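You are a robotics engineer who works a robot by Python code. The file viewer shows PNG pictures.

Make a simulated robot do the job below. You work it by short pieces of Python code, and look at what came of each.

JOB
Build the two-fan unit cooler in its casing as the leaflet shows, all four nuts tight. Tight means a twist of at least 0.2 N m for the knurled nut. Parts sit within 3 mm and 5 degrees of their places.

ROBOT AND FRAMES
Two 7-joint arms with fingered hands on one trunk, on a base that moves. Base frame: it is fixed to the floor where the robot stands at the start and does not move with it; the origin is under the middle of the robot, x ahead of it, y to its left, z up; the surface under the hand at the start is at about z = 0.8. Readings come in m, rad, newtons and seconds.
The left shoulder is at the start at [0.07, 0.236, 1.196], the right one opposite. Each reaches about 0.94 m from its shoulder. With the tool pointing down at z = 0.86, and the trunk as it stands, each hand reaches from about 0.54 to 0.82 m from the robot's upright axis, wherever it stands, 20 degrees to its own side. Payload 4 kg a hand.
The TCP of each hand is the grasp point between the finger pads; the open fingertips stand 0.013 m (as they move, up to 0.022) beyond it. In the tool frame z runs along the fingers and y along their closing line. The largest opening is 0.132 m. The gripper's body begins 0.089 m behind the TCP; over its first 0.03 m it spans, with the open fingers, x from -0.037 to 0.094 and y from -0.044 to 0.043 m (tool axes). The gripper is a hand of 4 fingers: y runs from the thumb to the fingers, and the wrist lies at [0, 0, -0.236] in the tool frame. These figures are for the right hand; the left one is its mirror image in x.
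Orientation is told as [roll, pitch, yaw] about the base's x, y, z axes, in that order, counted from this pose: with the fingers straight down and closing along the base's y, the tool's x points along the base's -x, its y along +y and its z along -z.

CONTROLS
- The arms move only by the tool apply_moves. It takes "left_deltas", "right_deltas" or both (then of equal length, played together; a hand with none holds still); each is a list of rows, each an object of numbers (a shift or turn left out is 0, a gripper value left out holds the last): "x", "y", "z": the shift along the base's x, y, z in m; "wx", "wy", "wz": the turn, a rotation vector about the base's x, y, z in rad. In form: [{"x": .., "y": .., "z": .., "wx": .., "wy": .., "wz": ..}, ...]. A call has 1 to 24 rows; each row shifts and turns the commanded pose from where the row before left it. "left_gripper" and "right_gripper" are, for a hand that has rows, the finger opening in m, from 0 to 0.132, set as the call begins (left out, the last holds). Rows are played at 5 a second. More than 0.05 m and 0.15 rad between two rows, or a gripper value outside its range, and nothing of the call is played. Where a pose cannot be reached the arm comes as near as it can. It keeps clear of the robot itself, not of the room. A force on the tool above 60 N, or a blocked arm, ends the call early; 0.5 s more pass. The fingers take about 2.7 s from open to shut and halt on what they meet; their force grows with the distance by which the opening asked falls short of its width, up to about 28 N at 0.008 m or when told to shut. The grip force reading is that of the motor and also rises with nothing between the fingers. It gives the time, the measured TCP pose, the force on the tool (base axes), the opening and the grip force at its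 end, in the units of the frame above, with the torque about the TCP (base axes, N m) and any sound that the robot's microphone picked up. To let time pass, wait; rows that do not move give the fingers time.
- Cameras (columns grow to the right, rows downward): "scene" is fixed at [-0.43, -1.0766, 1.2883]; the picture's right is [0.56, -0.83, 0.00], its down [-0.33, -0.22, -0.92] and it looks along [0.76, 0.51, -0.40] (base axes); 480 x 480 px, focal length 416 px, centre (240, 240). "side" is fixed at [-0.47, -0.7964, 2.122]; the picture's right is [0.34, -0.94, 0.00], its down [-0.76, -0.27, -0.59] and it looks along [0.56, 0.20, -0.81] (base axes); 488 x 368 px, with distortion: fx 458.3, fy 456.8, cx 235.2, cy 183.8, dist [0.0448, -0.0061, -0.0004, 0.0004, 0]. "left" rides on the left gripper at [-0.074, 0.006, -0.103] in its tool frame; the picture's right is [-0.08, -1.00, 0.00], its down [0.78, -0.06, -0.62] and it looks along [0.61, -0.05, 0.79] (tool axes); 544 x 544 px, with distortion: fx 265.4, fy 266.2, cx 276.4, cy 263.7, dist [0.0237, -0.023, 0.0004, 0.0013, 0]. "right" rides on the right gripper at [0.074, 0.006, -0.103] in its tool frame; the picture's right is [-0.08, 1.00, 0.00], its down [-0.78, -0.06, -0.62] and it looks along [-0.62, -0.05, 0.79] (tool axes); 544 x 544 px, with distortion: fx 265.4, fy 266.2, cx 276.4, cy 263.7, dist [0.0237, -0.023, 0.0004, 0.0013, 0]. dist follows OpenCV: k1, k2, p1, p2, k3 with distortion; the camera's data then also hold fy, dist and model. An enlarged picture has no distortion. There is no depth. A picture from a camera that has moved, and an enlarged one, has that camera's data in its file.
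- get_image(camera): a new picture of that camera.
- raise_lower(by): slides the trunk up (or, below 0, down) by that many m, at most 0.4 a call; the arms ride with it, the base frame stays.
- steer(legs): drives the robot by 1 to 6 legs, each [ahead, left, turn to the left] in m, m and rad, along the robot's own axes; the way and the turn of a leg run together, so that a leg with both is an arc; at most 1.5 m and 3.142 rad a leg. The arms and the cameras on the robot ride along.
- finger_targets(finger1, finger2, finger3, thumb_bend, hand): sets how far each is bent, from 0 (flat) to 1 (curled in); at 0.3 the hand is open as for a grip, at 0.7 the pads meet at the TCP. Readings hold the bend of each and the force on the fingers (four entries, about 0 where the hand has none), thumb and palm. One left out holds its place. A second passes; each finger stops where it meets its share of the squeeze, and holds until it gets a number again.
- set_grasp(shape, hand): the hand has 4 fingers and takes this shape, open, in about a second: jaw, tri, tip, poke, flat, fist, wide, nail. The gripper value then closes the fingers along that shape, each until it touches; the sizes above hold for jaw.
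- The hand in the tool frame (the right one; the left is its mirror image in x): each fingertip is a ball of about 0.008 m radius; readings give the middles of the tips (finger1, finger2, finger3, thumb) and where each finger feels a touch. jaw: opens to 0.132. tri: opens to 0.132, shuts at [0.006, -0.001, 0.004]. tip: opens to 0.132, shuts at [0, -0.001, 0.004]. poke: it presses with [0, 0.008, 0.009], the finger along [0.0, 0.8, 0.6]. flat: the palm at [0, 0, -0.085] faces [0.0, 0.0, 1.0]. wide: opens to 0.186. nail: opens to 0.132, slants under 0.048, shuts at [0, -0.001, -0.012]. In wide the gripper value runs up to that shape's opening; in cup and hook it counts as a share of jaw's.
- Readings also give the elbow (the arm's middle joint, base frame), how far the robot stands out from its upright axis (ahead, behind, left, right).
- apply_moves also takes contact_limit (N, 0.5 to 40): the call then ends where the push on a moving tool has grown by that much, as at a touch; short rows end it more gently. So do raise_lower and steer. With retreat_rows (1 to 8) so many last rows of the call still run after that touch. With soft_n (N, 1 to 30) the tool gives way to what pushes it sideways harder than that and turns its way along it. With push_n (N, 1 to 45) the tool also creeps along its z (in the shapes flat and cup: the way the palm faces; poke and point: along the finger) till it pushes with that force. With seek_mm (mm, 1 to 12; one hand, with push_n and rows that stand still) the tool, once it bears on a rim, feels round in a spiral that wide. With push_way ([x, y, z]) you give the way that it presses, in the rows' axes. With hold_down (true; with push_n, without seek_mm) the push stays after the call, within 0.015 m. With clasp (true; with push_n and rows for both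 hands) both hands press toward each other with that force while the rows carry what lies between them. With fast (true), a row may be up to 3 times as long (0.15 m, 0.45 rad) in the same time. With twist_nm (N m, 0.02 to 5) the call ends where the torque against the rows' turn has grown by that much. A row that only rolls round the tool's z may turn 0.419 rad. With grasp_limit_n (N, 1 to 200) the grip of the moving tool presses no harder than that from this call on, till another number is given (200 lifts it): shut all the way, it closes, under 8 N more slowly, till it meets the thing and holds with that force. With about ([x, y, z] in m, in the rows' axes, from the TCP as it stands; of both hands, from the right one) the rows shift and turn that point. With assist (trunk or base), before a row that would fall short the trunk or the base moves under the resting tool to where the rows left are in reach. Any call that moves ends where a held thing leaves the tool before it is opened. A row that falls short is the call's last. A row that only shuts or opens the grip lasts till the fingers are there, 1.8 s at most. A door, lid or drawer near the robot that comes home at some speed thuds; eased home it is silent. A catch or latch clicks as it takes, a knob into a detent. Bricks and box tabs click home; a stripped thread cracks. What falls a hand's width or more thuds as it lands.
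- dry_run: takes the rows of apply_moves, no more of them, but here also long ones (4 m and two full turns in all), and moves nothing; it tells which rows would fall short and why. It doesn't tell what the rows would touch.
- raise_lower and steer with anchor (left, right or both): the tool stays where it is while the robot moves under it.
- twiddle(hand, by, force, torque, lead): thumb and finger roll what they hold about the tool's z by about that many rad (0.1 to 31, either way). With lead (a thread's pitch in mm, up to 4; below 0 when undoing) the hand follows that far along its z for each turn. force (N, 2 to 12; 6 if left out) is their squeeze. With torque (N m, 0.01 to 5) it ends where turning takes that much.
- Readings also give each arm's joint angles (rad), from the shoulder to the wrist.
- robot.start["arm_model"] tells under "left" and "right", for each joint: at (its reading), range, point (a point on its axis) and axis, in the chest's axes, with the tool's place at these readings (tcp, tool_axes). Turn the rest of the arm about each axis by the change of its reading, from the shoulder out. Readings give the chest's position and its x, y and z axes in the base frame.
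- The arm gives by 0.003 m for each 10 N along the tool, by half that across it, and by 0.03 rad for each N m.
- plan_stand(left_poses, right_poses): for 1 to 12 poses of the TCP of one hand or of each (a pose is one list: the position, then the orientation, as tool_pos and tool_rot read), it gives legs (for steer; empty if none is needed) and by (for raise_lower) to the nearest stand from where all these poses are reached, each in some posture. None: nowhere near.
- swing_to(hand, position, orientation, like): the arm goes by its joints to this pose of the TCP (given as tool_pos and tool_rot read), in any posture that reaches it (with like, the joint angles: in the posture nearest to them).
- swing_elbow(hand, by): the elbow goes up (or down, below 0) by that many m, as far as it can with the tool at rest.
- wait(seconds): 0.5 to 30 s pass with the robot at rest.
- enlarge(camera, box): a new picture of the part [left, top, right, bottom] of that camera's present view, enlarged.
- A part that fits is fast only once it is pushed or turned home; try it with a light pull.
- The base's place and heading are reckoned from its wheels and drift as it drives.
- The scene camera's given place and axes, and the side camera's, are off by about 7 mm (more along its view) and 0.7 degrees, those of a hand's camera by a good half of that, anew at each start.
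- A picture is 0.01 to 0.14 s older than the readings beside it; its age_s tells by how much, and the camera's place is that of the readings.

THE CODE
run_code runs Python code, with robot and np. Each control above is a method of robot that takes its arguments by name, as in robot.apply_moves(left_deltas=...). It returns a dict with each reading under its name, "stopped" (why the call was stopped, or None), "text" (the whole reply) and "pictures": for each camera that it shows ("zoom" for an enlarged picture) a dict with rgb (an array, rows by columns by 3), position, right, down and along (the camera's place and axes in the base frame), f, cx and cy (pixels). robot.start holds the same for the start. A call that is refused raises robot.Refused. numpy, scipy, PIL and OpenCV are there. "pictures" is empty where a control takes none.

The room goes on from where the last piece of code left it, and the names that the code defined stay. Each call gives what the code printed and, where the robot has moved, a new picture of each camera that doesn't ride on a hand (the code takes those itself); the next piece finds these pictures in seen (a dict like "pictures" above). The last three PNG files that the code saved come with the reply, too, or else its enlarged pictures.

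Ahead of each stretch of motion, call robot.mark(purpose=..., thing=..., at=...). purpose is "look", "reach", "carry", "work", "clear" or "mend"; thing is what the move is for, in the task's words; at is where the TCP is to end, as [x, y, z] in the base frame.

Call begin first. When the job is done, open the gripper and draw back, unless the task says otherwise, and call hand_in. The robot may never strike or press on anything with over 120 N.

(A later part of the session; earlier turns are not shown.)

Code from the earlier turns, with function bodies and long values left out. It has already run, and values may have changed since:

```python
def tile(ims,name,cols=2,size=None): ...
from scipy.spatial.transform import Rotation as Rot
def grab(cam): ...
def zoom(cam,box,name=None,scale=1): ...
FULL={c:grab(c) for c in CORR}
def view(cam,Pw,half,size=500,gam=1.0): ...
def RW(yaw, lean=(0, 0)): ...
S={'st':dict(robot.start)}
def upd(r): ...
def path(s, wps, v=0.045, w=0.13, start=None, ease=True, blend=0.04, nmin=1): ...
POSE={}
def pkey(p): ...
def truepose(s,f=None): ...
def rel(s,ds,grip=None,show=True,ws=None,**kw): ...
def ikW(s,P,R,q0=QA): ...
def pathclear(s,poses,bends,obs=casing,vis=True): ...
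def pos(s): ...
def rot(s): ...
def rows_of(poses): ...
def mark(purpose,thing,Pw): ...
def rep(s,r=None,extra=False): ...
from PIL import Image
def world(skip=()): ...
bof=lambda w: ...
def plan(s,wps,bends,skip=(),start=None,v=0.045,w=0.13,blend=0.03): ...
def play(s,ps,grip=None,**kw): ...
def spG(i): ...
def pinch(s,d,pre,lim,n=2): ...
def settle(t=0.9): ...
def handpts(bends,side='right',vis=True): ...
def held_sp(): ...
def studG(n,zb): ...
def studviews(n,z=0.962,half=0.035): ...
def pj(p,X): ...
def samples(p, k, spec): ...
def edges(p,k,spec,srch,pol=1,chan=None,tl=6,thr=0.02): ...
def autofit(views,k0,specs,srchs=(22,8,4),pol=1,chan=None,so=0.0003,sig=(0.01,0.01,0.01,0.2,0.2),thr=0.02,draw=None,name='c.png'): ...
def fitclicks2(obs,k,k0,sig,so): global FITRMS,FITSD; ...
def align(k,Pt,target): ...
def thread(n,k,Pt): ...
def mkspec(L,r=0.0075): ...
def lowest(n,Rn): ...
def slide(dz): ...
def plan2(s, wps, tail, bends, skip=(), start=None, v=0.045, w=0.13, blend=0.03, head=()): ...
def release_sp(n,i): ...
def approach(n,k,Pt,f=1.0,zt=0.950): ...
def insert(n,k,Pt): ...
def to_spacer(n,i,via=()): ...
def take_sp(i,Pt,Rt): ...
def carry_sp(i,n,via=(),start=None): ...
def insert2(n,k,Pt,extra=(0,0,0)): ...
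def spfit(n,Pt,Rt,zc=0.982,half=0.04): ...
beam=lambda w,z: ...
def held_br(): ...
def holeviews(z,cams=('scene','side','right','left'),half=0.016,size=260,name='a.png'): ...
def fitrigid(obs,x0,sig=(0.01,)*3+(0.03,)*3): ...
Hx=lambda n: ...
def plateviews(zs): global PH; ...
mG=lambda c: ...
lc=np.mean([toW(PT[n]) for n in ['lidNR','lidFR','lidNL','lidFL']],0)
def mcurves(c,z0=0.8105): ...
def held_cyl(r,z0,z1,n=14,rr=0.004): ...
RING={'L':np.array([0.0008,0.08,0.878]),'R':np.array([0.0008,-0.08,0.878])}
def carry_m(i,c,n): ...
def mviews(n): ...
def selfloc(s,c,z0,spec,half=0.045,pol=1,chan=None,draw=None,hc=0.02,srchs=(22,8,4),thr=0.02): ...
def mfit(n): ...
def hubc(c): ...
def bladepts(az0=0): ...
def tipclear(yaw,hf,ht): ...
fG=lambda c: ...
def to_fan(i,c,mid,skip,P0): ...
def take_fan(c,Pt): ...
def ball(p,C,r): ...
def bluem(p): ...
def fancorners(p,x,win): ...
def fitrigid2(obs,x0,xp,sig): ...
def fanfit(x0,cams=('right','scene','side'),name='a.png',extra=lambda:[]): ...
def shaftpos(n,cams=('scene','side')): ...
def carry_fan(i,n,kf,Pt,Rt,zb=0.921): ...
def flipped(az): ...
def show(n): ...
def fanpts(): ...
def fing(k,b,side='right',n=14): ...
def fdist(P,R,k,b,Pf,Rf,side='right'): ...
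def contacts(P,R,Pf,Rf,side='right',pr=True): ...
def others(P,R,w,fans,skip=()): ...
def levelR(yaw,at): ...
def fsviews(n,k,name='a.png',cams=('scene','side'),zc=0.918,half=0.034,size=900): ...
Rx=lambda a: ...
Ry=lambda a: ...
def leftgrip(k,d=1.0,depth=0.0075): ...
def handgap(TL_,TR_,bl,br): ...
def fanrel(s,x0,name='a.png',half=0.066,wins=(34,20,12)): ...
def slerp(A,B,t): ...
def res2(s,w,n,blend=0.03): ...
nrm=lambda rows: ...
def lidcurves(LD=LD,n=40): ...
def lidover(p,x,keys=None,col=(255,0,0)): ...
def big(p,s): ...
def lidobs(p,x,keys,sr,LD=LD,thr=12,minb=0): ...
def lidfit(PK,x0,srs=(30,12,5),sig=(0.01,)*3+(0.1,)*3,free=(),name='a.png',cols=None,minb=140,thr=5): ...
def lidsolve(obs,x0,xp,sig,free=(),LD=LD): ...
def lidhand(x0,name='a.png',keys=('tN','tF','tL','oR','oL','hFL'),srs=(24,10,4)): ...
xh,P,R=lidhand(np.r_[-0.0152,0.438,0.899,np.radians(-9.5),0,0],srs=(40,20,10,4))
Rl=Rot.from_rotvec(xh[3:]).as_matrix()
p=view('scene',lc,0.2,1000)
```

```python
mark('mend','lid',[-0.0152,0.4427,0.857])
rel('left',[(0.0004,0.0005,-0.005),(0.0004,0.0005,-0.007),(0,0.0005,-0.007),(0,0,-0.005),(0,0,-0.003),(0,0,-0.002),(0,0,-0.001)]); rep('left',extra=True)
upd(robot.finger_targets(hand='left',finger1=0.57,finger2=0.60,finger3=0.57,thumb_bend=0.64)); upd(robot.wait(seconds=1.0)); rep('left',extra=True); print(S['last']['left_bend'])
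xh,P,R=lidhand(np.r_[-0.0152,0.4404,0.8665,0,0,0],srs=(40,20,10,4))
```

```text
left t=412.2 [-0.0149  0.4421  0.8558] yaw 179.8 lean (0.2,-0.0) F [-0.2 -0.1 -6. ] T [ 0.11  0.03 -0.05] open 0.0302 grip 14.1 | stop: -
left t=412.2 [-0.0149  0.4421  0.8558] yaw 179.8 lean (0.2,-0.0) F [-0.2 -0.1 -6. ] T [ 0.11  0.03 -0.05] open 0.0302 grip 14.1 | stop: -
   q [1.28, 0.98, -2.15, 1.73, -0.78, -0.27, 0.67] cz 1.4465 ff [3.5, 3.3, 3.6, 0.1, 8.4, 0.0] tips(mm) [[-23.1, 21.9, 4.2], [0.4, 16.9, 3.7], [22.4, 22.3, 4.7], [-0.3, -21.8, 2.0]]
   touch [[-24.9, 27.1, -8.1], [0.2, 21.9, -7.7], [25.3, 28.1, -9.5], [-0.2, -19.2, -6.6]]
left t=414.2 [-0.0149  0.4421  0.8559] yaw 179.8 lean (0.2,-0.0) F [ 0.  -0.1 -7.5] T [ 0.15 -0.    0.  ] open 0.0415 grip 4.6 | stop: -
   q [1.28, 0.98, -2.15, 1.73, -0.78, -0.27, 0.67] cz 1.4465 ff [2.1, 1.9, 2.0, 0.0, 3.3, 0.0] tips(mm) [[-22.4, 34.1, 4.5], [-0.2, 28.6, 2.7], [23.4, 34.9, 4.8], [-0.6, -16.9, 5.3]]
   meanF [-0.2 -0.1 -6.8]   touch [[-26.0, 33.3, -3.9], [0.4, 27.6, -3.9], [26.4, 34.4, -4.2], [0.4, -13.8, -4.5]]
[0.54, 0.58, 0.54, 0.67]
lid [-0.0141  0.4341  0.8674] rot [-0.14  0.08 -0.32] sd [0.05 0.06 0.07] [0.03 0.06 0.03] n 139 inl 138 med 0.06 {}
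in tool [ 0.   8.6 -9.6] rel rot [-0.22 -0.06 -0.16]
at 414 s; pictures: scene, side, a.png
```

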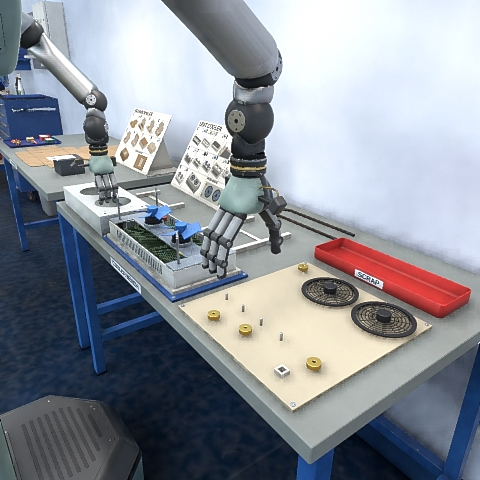

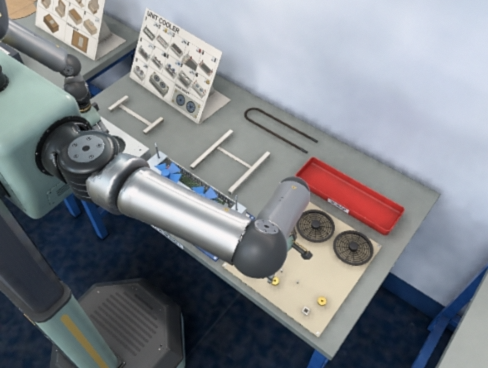

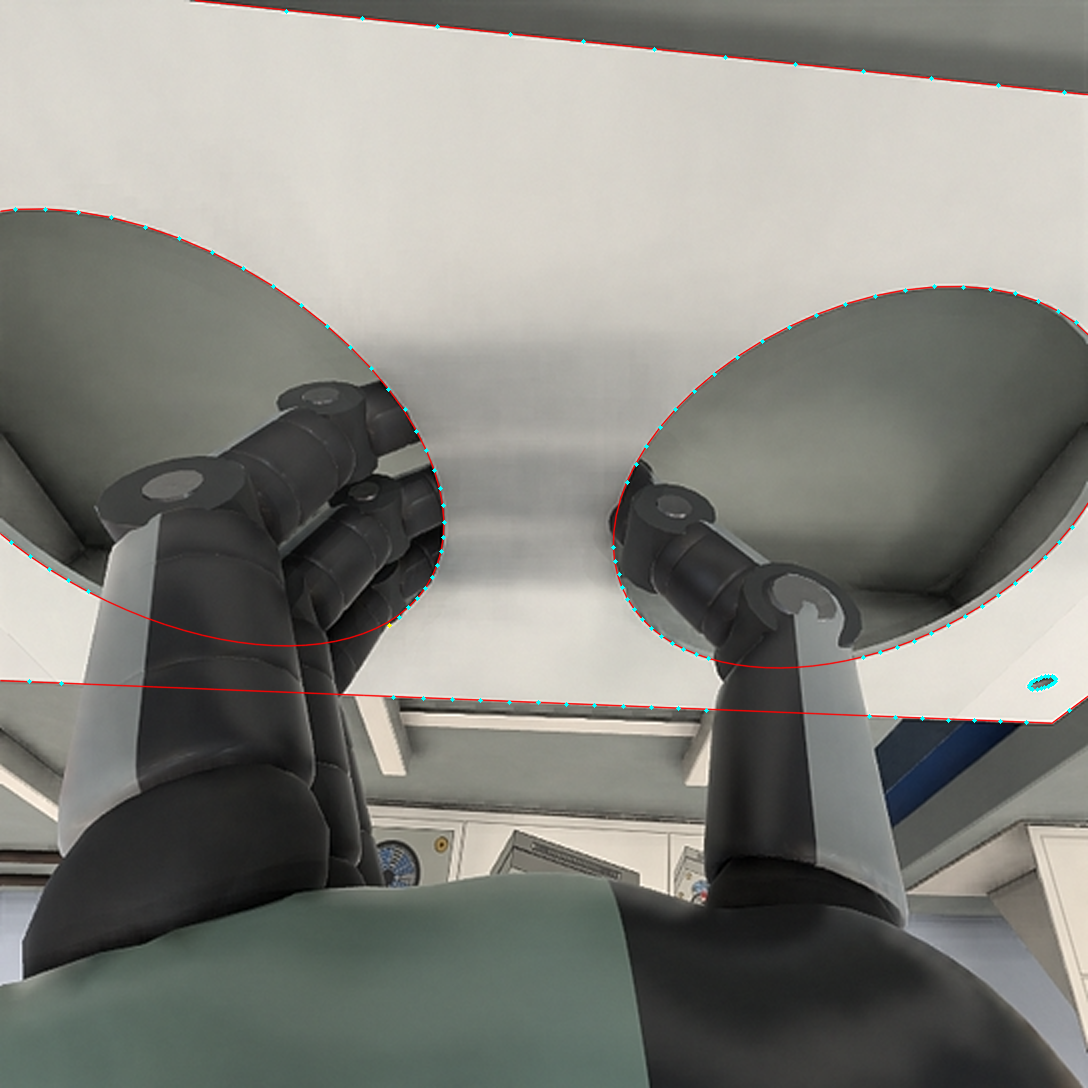

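```python
mark('carry','lid',[0,0,0.928])
rel('left',[(0,0,0.002),(0,0,0.003),(0,0,0.005),(0,0,0.006),(0,0,0.005),(0,0,0.003),(0,0,0.001)]); upd(robot.wait(seconds=1.0)); rep('left',extra=True); print(S['last']['left_bend'])
def lidhand2(x0,tilts=(0,-3,-6,-9,3),**kw):
    FULL['left']=grab('left'); POSE.pop(pkey(FULL['left']),None); p=big(zoom('left',[0,0,544,544]),2); best=None; keys=['tN','tF','tL','oR','oL','hFL']
    for t in tilts:
        x=np.array(x0,float); x[3]+=np.radians(t); xp=x.copy()
        for sr in (30,12):
            obs=lidobs(p,x,keys,sr,minb=120,thr=5); v,r,sd=lidsolve(obs,x,xp,(0.01,)*3+(0.1,)*3); x=v[:6]
        n=(abs(r)<0.4).sum()
        if best is None or n>best[0]: best=(n,x)
        if n>125: break
    return lidhand(best[1],srs=(8,4),**kw)
xh,P,R=lidhand2(xh+np.r_[0,0,0.023,0,0,0])
Rl=Rot.from_rotvec(xh[3:]).as_matrix(); print('left bottom',Rl@[0,0.2,-0.064]+xh[:3],'right bottom',Rl@[0,-0.2,-0.064]+xh[:3])
```

```text
left t=416.1 [-0.0135  0.442   0.8813] yaw 179.8 lean (0.1,-0.0) F [-0.2 -0.4 -6.4] T [ 0.11  0.01 -0.01] open 0.0471 grip 5.0 | stop: -
left t=417.1 [-0.0135  0.442   0.881 ] yaw 179.8 lean (0.2,-0.0) F [-0.4 -1.1 -6.5] T [ 0.1   0.01 -0.03] open 0.0478 grip 8.6 | stop: -
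   q [1.33, 1.02, -2.13, 1.79, -0.84, -0.27, 0.68] cz 1.4465 ff [2.2, 4.0, 3.5, 0.0, 7.5, 0.0] tips(mm) [[-22.8, 34.0, 4.1], [0.3, 28.2, 3.3], [23.1, 32.4, 3.8], [-0.2, -24.1, 2.8]]
   meanF [-0.1  0.1 -6.9]   touch [[-26.7, 30.2, -0.6], [-0.2, 23.9, 0.1], [24.5, 27.9, -0.2], [-0.2, -16.9, 2.0]]
[0.54, 0.58, 0.56, 0.6]
lid [-0.015   0.4367  0.8862] rot [-5.79  0.16  0.23] sd [0.04 0.06 0.07] [0.03 0.06 0.03] n 146 inl 144 med 0.07 {}
in tool [ 0.2  4.8 -3.5] rel rot [-5.69 -0.03  0.43]
left bottom [-0.016   0.6292  0.8024] right bottom [-0.0143  0.2313  0.8427]
at 417 s; pictures: scene, side, a.png
```

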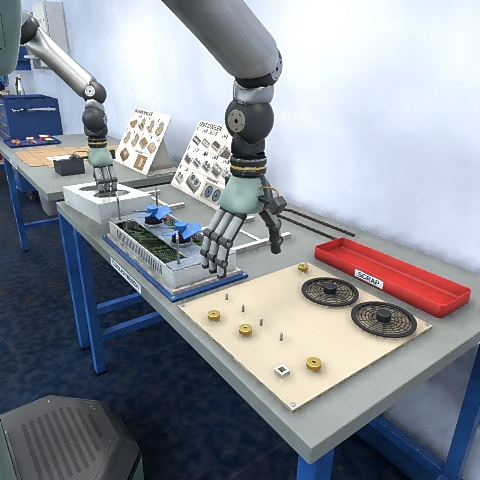

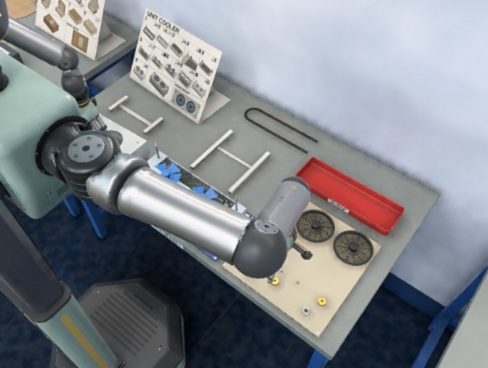

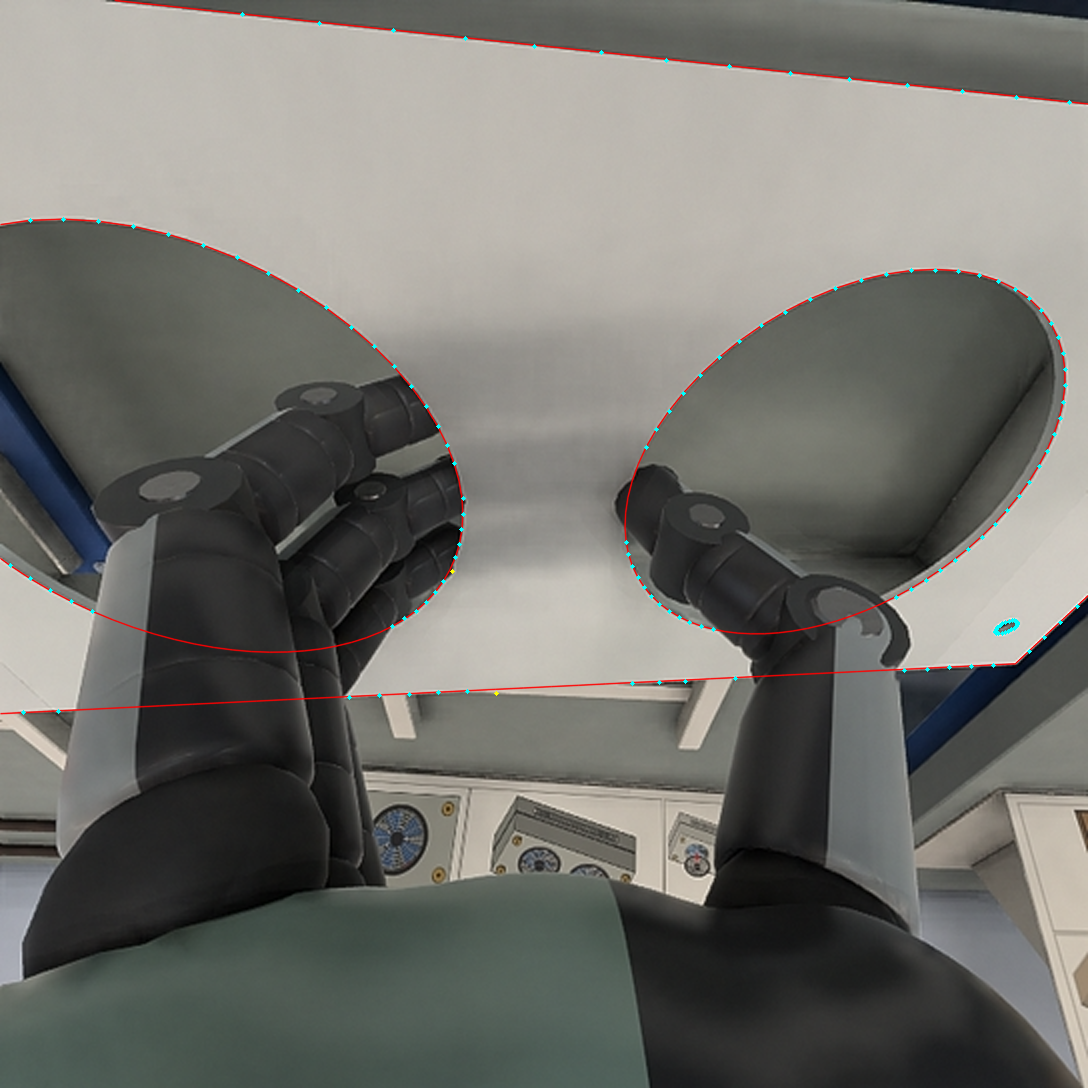

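```python
mark('mend','lid',[-0.0135,0.442,0.858])
rel('left',[(0,0,-0.004),(0,0,-0.005),(0,0,-0.005),(0,0,-0.004),(0,0,-0.003),(0,0,-0.002),(0,0,-0.001)]); rep('left',extra=True)
xh,P,R=lidhand2(np.r_[-0.015,0.438,0.866,0,0,0],tilts=(0,-1.5))
```

```text
left t=419.0 [-0.0144  0.4419  0.859 ] yaw 179.7 lean (0.2,-0.0) F [-0.3  1.3 -3.3] T [ 0.06 -0.01  0.05] open 0.0468 grip 4.2 | stop: -
left t=419.0 [-0.0144  0.4419  0.859 ] yaw 179.7 lean (0.2,-0.0) F [-0.3  1.3 -3.3] T [ 0.06 -0.01  0.05] open 0.0468 grip 4.2 | stop: -
   q [1.28, 0.99, -2.13, 1.73, -0.79, -0.27, 0.66] cz 1.4465 ff [1.5, 1.8, 1.2, 0.1, 4.8, 0.0] tips(mm) [[-23.1, 33.2, 3.9], [0.0, 27.0, 4.3], [23.1, 32.4, 3.8], [-0.2, -24.1, 2.8]]
   touch [[-25.9, 30.0, -0.8], [0.1, 23.0, -1.1], [26.6, 28.9, -1.1], [0.0, -16.9, -1.3]]
lid [-0.0139  0.439   0.8654] rot [0.06 0.17 0.35] sd [0.04 0.06 0.07] [0.02 0.06 0.03] n 145 inl 143 med 0.06 {}
in tool [ 0.4  4.3 -6.7] rel rot [ 0.11 -0.04  0.51]
at 419 s; pictures: scene, side, a.png
```

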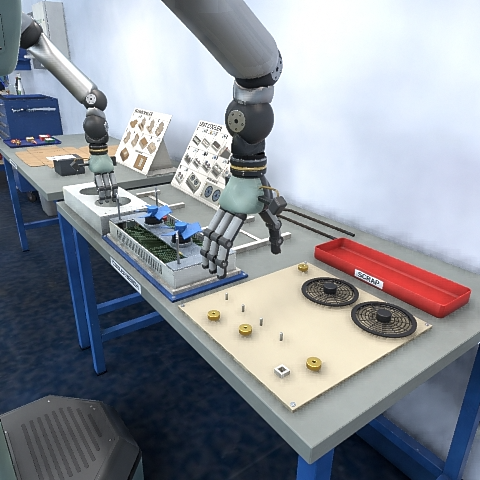

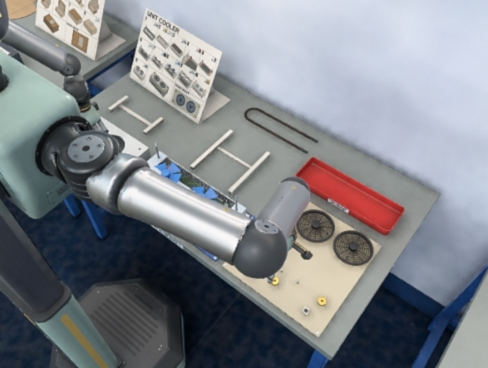

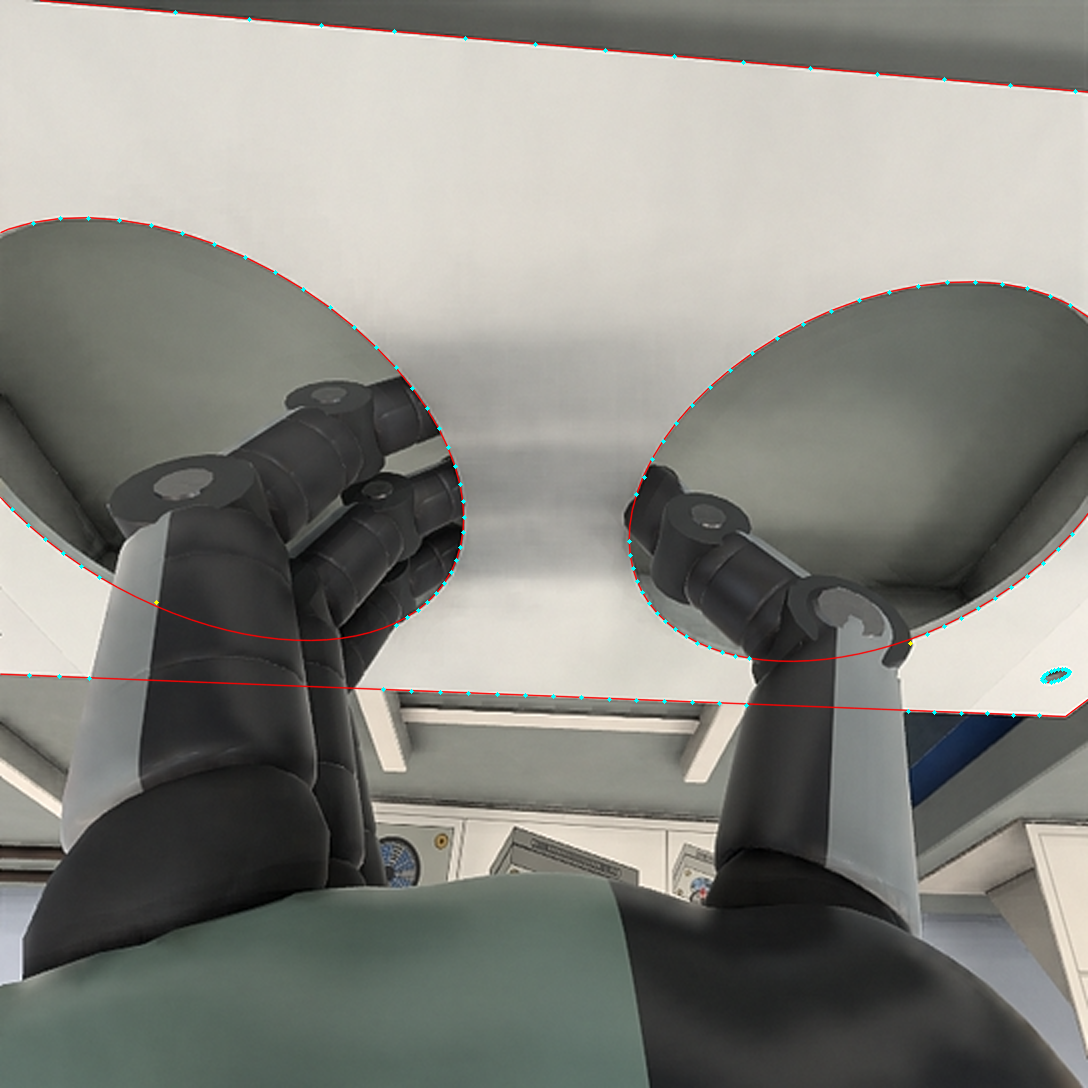

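```python
ps_=view('scene',lc-[0,0,0.02],0.17,1100)
xs=lidfit([(ps_,['tN','tF','tR','tL','oR','oL','hFR','hNL','hNR'])],np.r_[lc+[0.001,-0.001,0],0,0,0.006],srs=(10,4),name='b.png',sig=(0.003,0.003,0.0001,0.0003,0.0003,0.02))
YG=0.1385+0.0615/2
for nm,c in (('pick',xs[:3]),('up',np.r_[xs[:2],1.03]),('over',np.array([0,0,1.03])),('seat',np.array([0,0,0.932]))):
    a=ikW('right',c+[0,-YG,-0.004],RW(180),q0=[1.3,0.0,-1.9,1.5,-1.1,-0.3,-1.5]); b=ikW('left',c+[0,YG,-0.004],RW(0),q0=[1.3,1.0,-2.1,1.7,-0.8,-0.3,-2.3])
    print(nm,'R',np.round(a[0],2),'%.0e'%a[1],'L',np.round(b[0],2),'%.0e'%b[1])
Pr0=pos('right'); PrL=xs[:3]+[0,-YG,-0.004]
ps=path('right',[(np.array([-0.04,-0.3,1.0]),RW(105)),(np.array([-0.02,0.2,1.0]),RW(175)),(PrL+[0,0,0.1],RW(180)),(PrL,RW(180))],v=0.06); print(len(ps))
print(robot.dry_run(right_deltas=rows_of(ps))['text'][:900])
```

```text
lid [-0.0134  0.4414  0.8655] rot [ 0.02 -0.02  0.43] sd [0.1  0.31 0.09] [0.01 0.01 0.02] n 262 inl 261 med 0.13 {}
pick R [ 0.82 -0.35 -1.38  0.75 -1.26 -0.78 -2.23] 3e-16 L [ 0.79  1.22 -1.43  1.4  -0.94 -0.15 -3.04] 2e-16
up R [ 1.55 -0.35 -1.92  1.32 -1.23  0.07 -1.44] 2e-16 L [ 1.25  1.45 -1.55  1.74 -1.28 -0.09 -2.87] 2e-16
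over R [ 1.54  0.96 -1.92  2.11 -1.25 -0.2  -2.  ] 4e-16 L [ 1.62  0.37 -2.    1.99 -1.17 -0.12 -1.57] 2e-16
seat R [ 1.17  0.92 -1.75  1.9  -1.16 -0.38 -2.2 ] 6e-16 L [ 1.31  0.38 -1.93  1.78 -1.17 -0.32 -1.78] 2e-16
17
right hand would fall short: row 15, 16 (row 15: the arm would meet the robot's body; short by 0.015 m and 0.0 rad; the last pose is in reach with the trunk moved by -0.1 m; with assist the robot looks for a place from which the rows are in reach)
right fingertips at the last pose, as now bent (base frame): [[0.389, -0.146, 0.856], [0.367, -0.139, 0.857], [0.345, -0.131, 0.857], [0.413, -0.01, 0.859]]
at 419 s; pictures: scene, side, b.png
```

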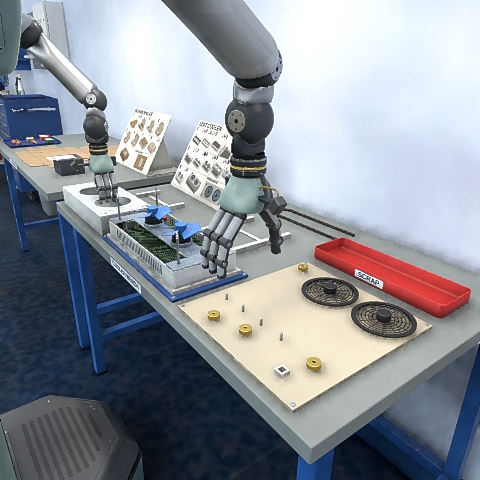

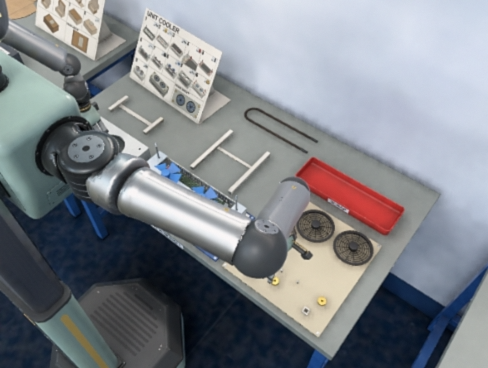

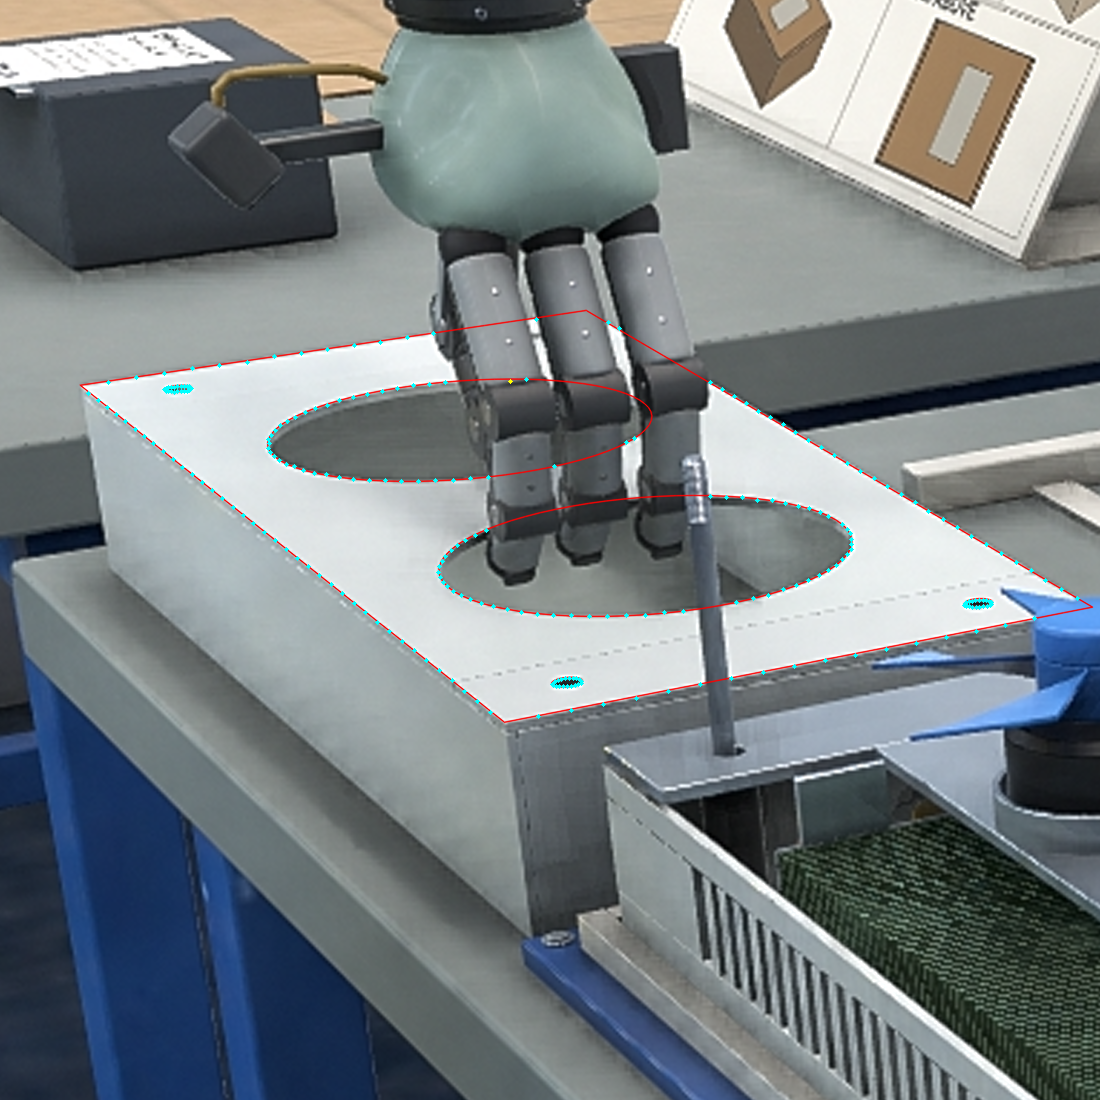

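```python
def coarse(s,wps,v=0.07,w=0.3): 
    out=[(pos(s),rot(s))]
    for P,R in wps:
        P0,R0=out[-1]; R=R0 if R is None else R; n=max(1,int(np.ceil(max(np.linalg.norm(P-P0)/0.25,np.linalg.norm(Rot.from_matrix(R@R0.T).as_rotvec())/1.0))))
        out+=[(P0+(P-P0)*k/n,slerp(R0,R,k/n)) for k in range(1,n+1)]
    return out
c0=xs[:3]
for dz in (0.04,0.06,0.08,0.10,0.12):
    u=np.array([0,0,dz])
    wr=[(np.array([-0.04,-0.3,1.0])+u,RW(105)),(np.array([-0.02,0.2,1.0])+u,RW(175)),(c0+[0,-YG,0.1]+u,RW(180)),(c0+[0,-YG,-0.006]+u,None),(np.r_[c0[:2],1.022]+[0,-YG,0]+u,None),(np.array([0,-YG,1.022])+u,None),(np.array([0,-YG,0.925])+u,None)]
    t=robot.dry_run(right_deltas=rows_of(coarse('right',wr)))['text'].split('\n')[0]; print(dz,'R',t[:260])
    for yl_ in (0,180):
        wl=[(c0+[0,0,0.05]+u,RW(180)),(c0+[0,YG/2,0.05]+u,RW(90+yl_/2)),(c0+[0,YG,0.05]+u,RW(yl_)),(c0+[0,YG,-0.006]+u,None),(np.r_[c0[:2],1.022]+[0,YG,0]+u,None),(np.array([0,YG,1.022])+u,None),(np.array([0,YG,0.925])+u,None)]
        t=robot.dry_run(left_deltas=rows_of(coarse('left',wl)))['text'].split('\n')[0]; print(dz,'L',yl_,t[:260])
```

```text
0.04 R right hand would fall short: row 6 (row 6: the arm would meet the robot's body; short by 0.023 m and 0.0 rad; another posture of the arm reaches the last pose; with assist the robot looks for a place from which the rows are in reach)
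0.04 L 0 every row is in reach
0.04 L 180 every row is in reach
0.06 R every row is in reach
0.06 L 0 every row is in reach
0.06 L 180 every row is in reach
0.08 R every row is in reach
0.08 L 0 every row is in reach
0.08 L 180 every row is in reach
0.1 R every row is in reach
0.1 L 0 every row is in reach
0.1 L 180 every row is in reach
0.12 R every row is in reach
0.12 L 0 left hand would fall short: row 7 (row 7: joint 3, 5 at its end (1 is at the shoulder); short by 0.008 m and 0.0 rad; another posture of the arm reaches the last pose; with assist the robot looks for a place from which the rows are in reach)
0.12 L 180 left hand would fall short: row 5 (row 5: joint 3, 5 at its end (1 is at the shoulder); short by 0.009 m and 0.0 rad; another posture of the arm reaches the last pose; with assist the robot looks for a place from which the rows are in reach)
at 419 s; pictures: scene, side
```

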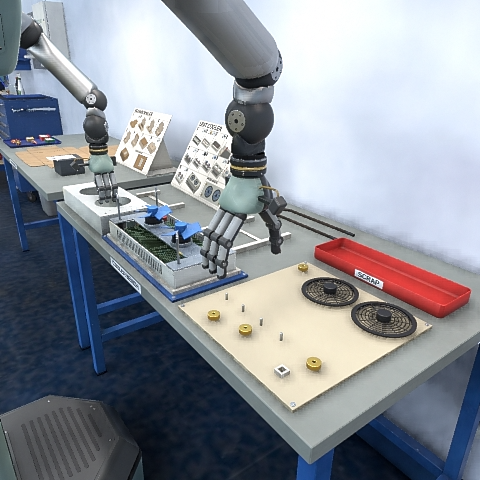

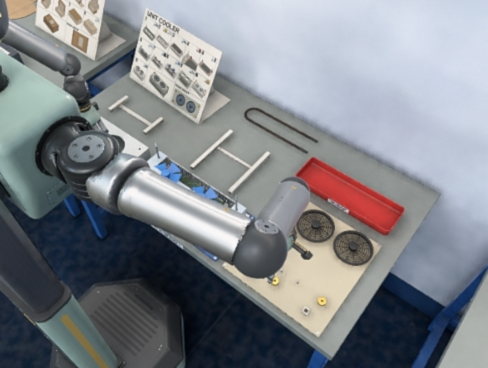

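```python
rel('left',[(0,0,0)],grip=0.085,grasp_limit_n=20)
Rl0=Rot.from_rotvec([0,0,xs[5]]).as_matrix(); yawL=np.degrees(xs[5])
GL=c0+Rl0@[0,YG,0]-[0.001,0.002,0]; GR=c0+Rl0@[0,-YG,0]
mark('reach','lid',GR-[0,0,0.004])
Pl0=pos('left'); HL=GL+[0,0,0.118]; HR=GR+[0,0,0.118]
wt=np.r_[0.0,0.6,np.ones(21),0.5]; u=np.cumsum(wt)/wt.sum(); pl_=[(Pl0,rot('left'))]
sm=lambda t:t*t*(3-2*t)
for i,t in enumerate(u):
    z=Pl0[2]+(HL[2]-Pl0[2])*min(1,0.2+0.8*np.sin(min(1,t*1.3)*np.pi/2)); xy=Pl0[:2]+(HL[:2]-Pl0[:2])*sm(t)
    pl_.append((np.r_[xy,z],RW(179.7+(yawL-179.7)*t)))
pr_=res2('right',[(np.array([-0.04,-0.28,1.003]),RW(108)),(np.array([-0.018,0.22,1.003]),RW(173)),(HR,RW(180+yawL))],24)
rl=rows_of(pl_); rr=rows_of(pr_); print(nrm(rl),nrm(rr))
cL=pathclear('left',pl_[1:],[bof(0.085)]*4,obs=world()); cR=pathclear('right',pr_,[bof(0.085)]*4,obs=world()); print(cL,cR)
t=robot.dry_run(left_deltas=rl,right_deltas=rr)['text'].split('\n')[0]; print(t)
assert 'every row' in t and cR[0]>0.015
upd(robot.apply_moves(left_deltas=rl,right_deltas=rr,right_gripper=0.085,grasp_limit_n=20)); rep('left',extra=True); rep('right',extra=True)
```

```text
left t=420.9 [-0.0143  0.4415  0.8584] yaw 179.7 lean (0.1,0.1) F [0.5 0.4 0.2] T [ 0.01  0.   -0.01] open 0.0872 grip 0.2 | stop: -
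(array([0.025, 0.006, 0.009, 0.01 , 0.01 , 0.011, 0.012, 0.012, 0.012, 0.013, 0.013, 0.013, 0.012, 0.012, 0.011, 0.011, 0.01 , 0.009, 0.008, 0.007, 0.005,
       0.004, 0.002, 0.   ]), array([0.  , 0.08, 0.14, 0.14, 0.14, 0.14, 0.14, 0.14, 0.14, 0.14, 0.14, 0.14, 0.14, 0.14, 0.14, 0.14, 0.14, 0.14, 0.14, 0.14, 0.14, 0.14, 0.14, 0.07])) (array([0.015, 0.03 , 0.03 , 0.03 , 0.03 , 0.03 , 0.03 , 0.03 , 0.03 , 0.03 , 0.03 , 0.03 , 0.03 , 0.03 , 0.03 , 0.03 , 0.03 , 0.03 , 0.03 , 0.03 , 0.03 ,
       0.03 , 0.03 , 0.015]), array([0.03, 0.07, 0.07, 0.07, 0.07, 0.07, 0.07, 0.07, 0.07, 0.07, 0.07, 0.07, 0.07, 0.07, 0.07, 0.07, 0.07, 0.07, 0.07, 0.07, 0.07, 0.07, 0.07, 0.03]))
(0.0057, 'lid', 71, array([-0.0143,  0.4416,  0.8852])) (0.0396, 'studNL', 53, array([-0.0157,  0.2391,  0.995 ]))
every row is in reach
left t=426.9 [-0.0149  0.6088  0.9819] yaw 0.3 lean (0.2,0.1) F [0.  0.8 0.1] T [0.01 0.01 0.01] open 0.0862 grip 0.0 | stop: -
   q [1.64, 1.4, -2.14, 1.73, -1.08, -0.06, -2.84] cz 1.4445 ff [0.1, 0.1, 0.0, 0.0, 0.0, 0.1] tips(mm) [[-23.6, 50.5, 5.9], [0.1, 49.5, 4.6], [23.3, 50.6, 5.3], [0.0, -52.3, 4.0]]
right t=426.9 [-0.0119  0.2724  0.9823] yaw -179.8 lean (-0.1,-0.1) F [ 0.9 -0.  -0.2] T [-0.02 -0.04  0.01] open 0.0836 grip 0.0 | stop: -
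   q [1.49, -0.37, -1.99, 1.27, -1.17, 0.04, -1.46] cz 1.4445 ff [0.0, 0.1, 0.0, 0.0, 0.0, 0.0] tips(mm) [[22.6, 50.5, 4.8], [0.5, 49.7, 5.0], [-22.5, 50.1, 5.4], [-0.2, -51.1, 3.0]]
at 427 s; pictures: scene, side
```

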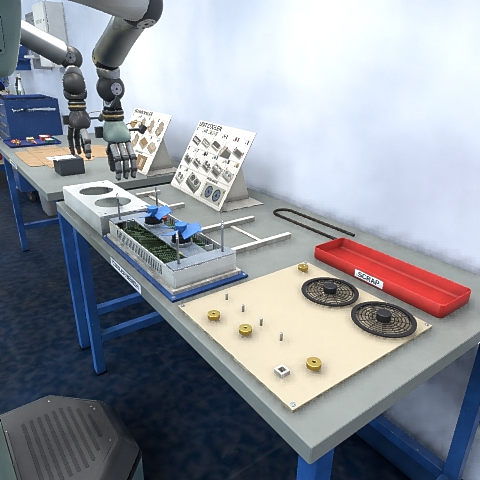

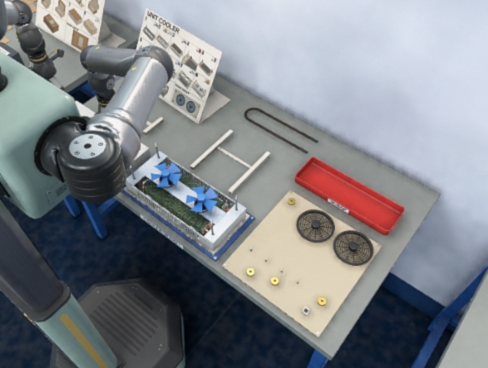

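```python
xa,ka=fanfit(np.r_[RING['L'][:2],0.898,0,0,np.radians(14)],cams=('scene','side'),name='b.png')
xb_,kb_=fanfit(np.r_[RING['R'][:2],0.898,0,0,np.radians(2.3)],cams=('scene','side'),name='c.png')
upd(robot.raise_lower(by=-0.08)); settle(); rep('left',extra=True); rep('right',extra=True)
def lidend(s,x0,name='a.png',srs=(24,10,4)):
    FULL[s]=grab(s); POSE.pop(pkey(FULL[s]),None); p=big(zoom(s,[0,0,544,544]),1.75); e='L' if s=='left' else 'R'
    x=lidfit([(p,['tN','tF','t'+e,'o'+e,'hF'+e,'hN'+e])],x0,srs=srs,name=name,minb=120); P,R=truepose(s); Rl=Rot.from_rotvec(x[3:]).as_matrix()
    g=x[:3]+Rl@[0,YG if s=='left' else -YG,0]
    print(s,'grip point in tool',np.round(R.T@(g-P)*1000,1),'rel rot',np.round(np.degrees(Rot.from_matrix(Rl@RW(0 if s=='left' else 180)@R.T).as_rotvec()),2)); return x,P,R,g
eL=lidend('left',xs,'l.png'); eR=lidend('right',xs,'r.png')
tile([np.array(Image.open(n))[...,:3] for n in ('l.png','r.png')],'a.png',2)
```

```text
base [0.0013 0.08   0.8983] tilt [-0.8 -1. ] yaw 14.5 sd [0.25 0.34 0.37 0.27 0.35 0.19] res [0.3 0.6 0.4 0.1 0.3 0.2 0.3 1.1 1.3 0.2 0.2 1.  0.6 0.3]
base [ 0.001  -0.0806  0.8983] tilt [-1. -1.] yaw 2.2 sd [0.26 0.29 0.38 0.3  0.35 0.19] res [0.6 0.2 0.5 0.3 0.4 0.3 0.3 0.2 1.  0.4 0.2 1.4 0.7 0.4]
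left t=428.5 [-0.0167  0.6088  0.9032] yaw 0.3 lean (0.2,0.1) F [ 0.3  0.7 -0.7] T [-0.03 -0.    0.01] open 0.0862 grip 0.1 | stop: -
   q [1.65, 1.4, -2.15, 1.73, -1.07, -0.06, -2.84] cz 1.3682 ff [0.0, 0.0, 0.1, 0.0, 0.0, 0.0] tips(mm) [[-23.6, 50.5, 5.9], [0.1, 49.5, 4.6], [23.3, 50.6, 5.3], [0.0, -52.3, 4.0]]
right t=428.5 [-0.0133  0.2717  0.904 ] yaw -179.8 lean (-0.1,-0.1) F [-0.3 -0.2 -0.4] T [-0.02 -0.01 -0.03] open 0.0836 grip 0.2 | stop: -
   q [1.49, -0.37, -2.0, 1.27, -1.16, 0.04, -1.46] cz 1.3682 ff [0.0, 0.1, 0.0, 0.1, 0.1, 0.0] tips(mm) [[22.6, 50.5, 4.8], [0.5, 49.7, 5.0], [-22.5, 50.1, 5.4], [-0.2, -51.1, 3.0]]
lid [-0.0146  0.4401  0.867 ] rot [-0.12  0.    0.38] sd [0.09 0.04 0.1 ] [0.05 0.08 0.04] n 154 inl 152 med 0.07 {}
left grip point in tool [-1.3  0.  38.5] rel rot [-0.08 -0.14 -0.03]
lid [-0.0144  0.4398  0.8655] rot [ 0.1  -0.08  0.29] sd [0.08 0.04 0.09] [0.05 0.08 0.03] n 158 inl 154 med 0.06 {}
right grip point in tool [-0.8  2.9 38.3] rel rot [0.03 0.07 0.16]
at 429 s; pictures: scene, side, l.png, r.png, a.png
```

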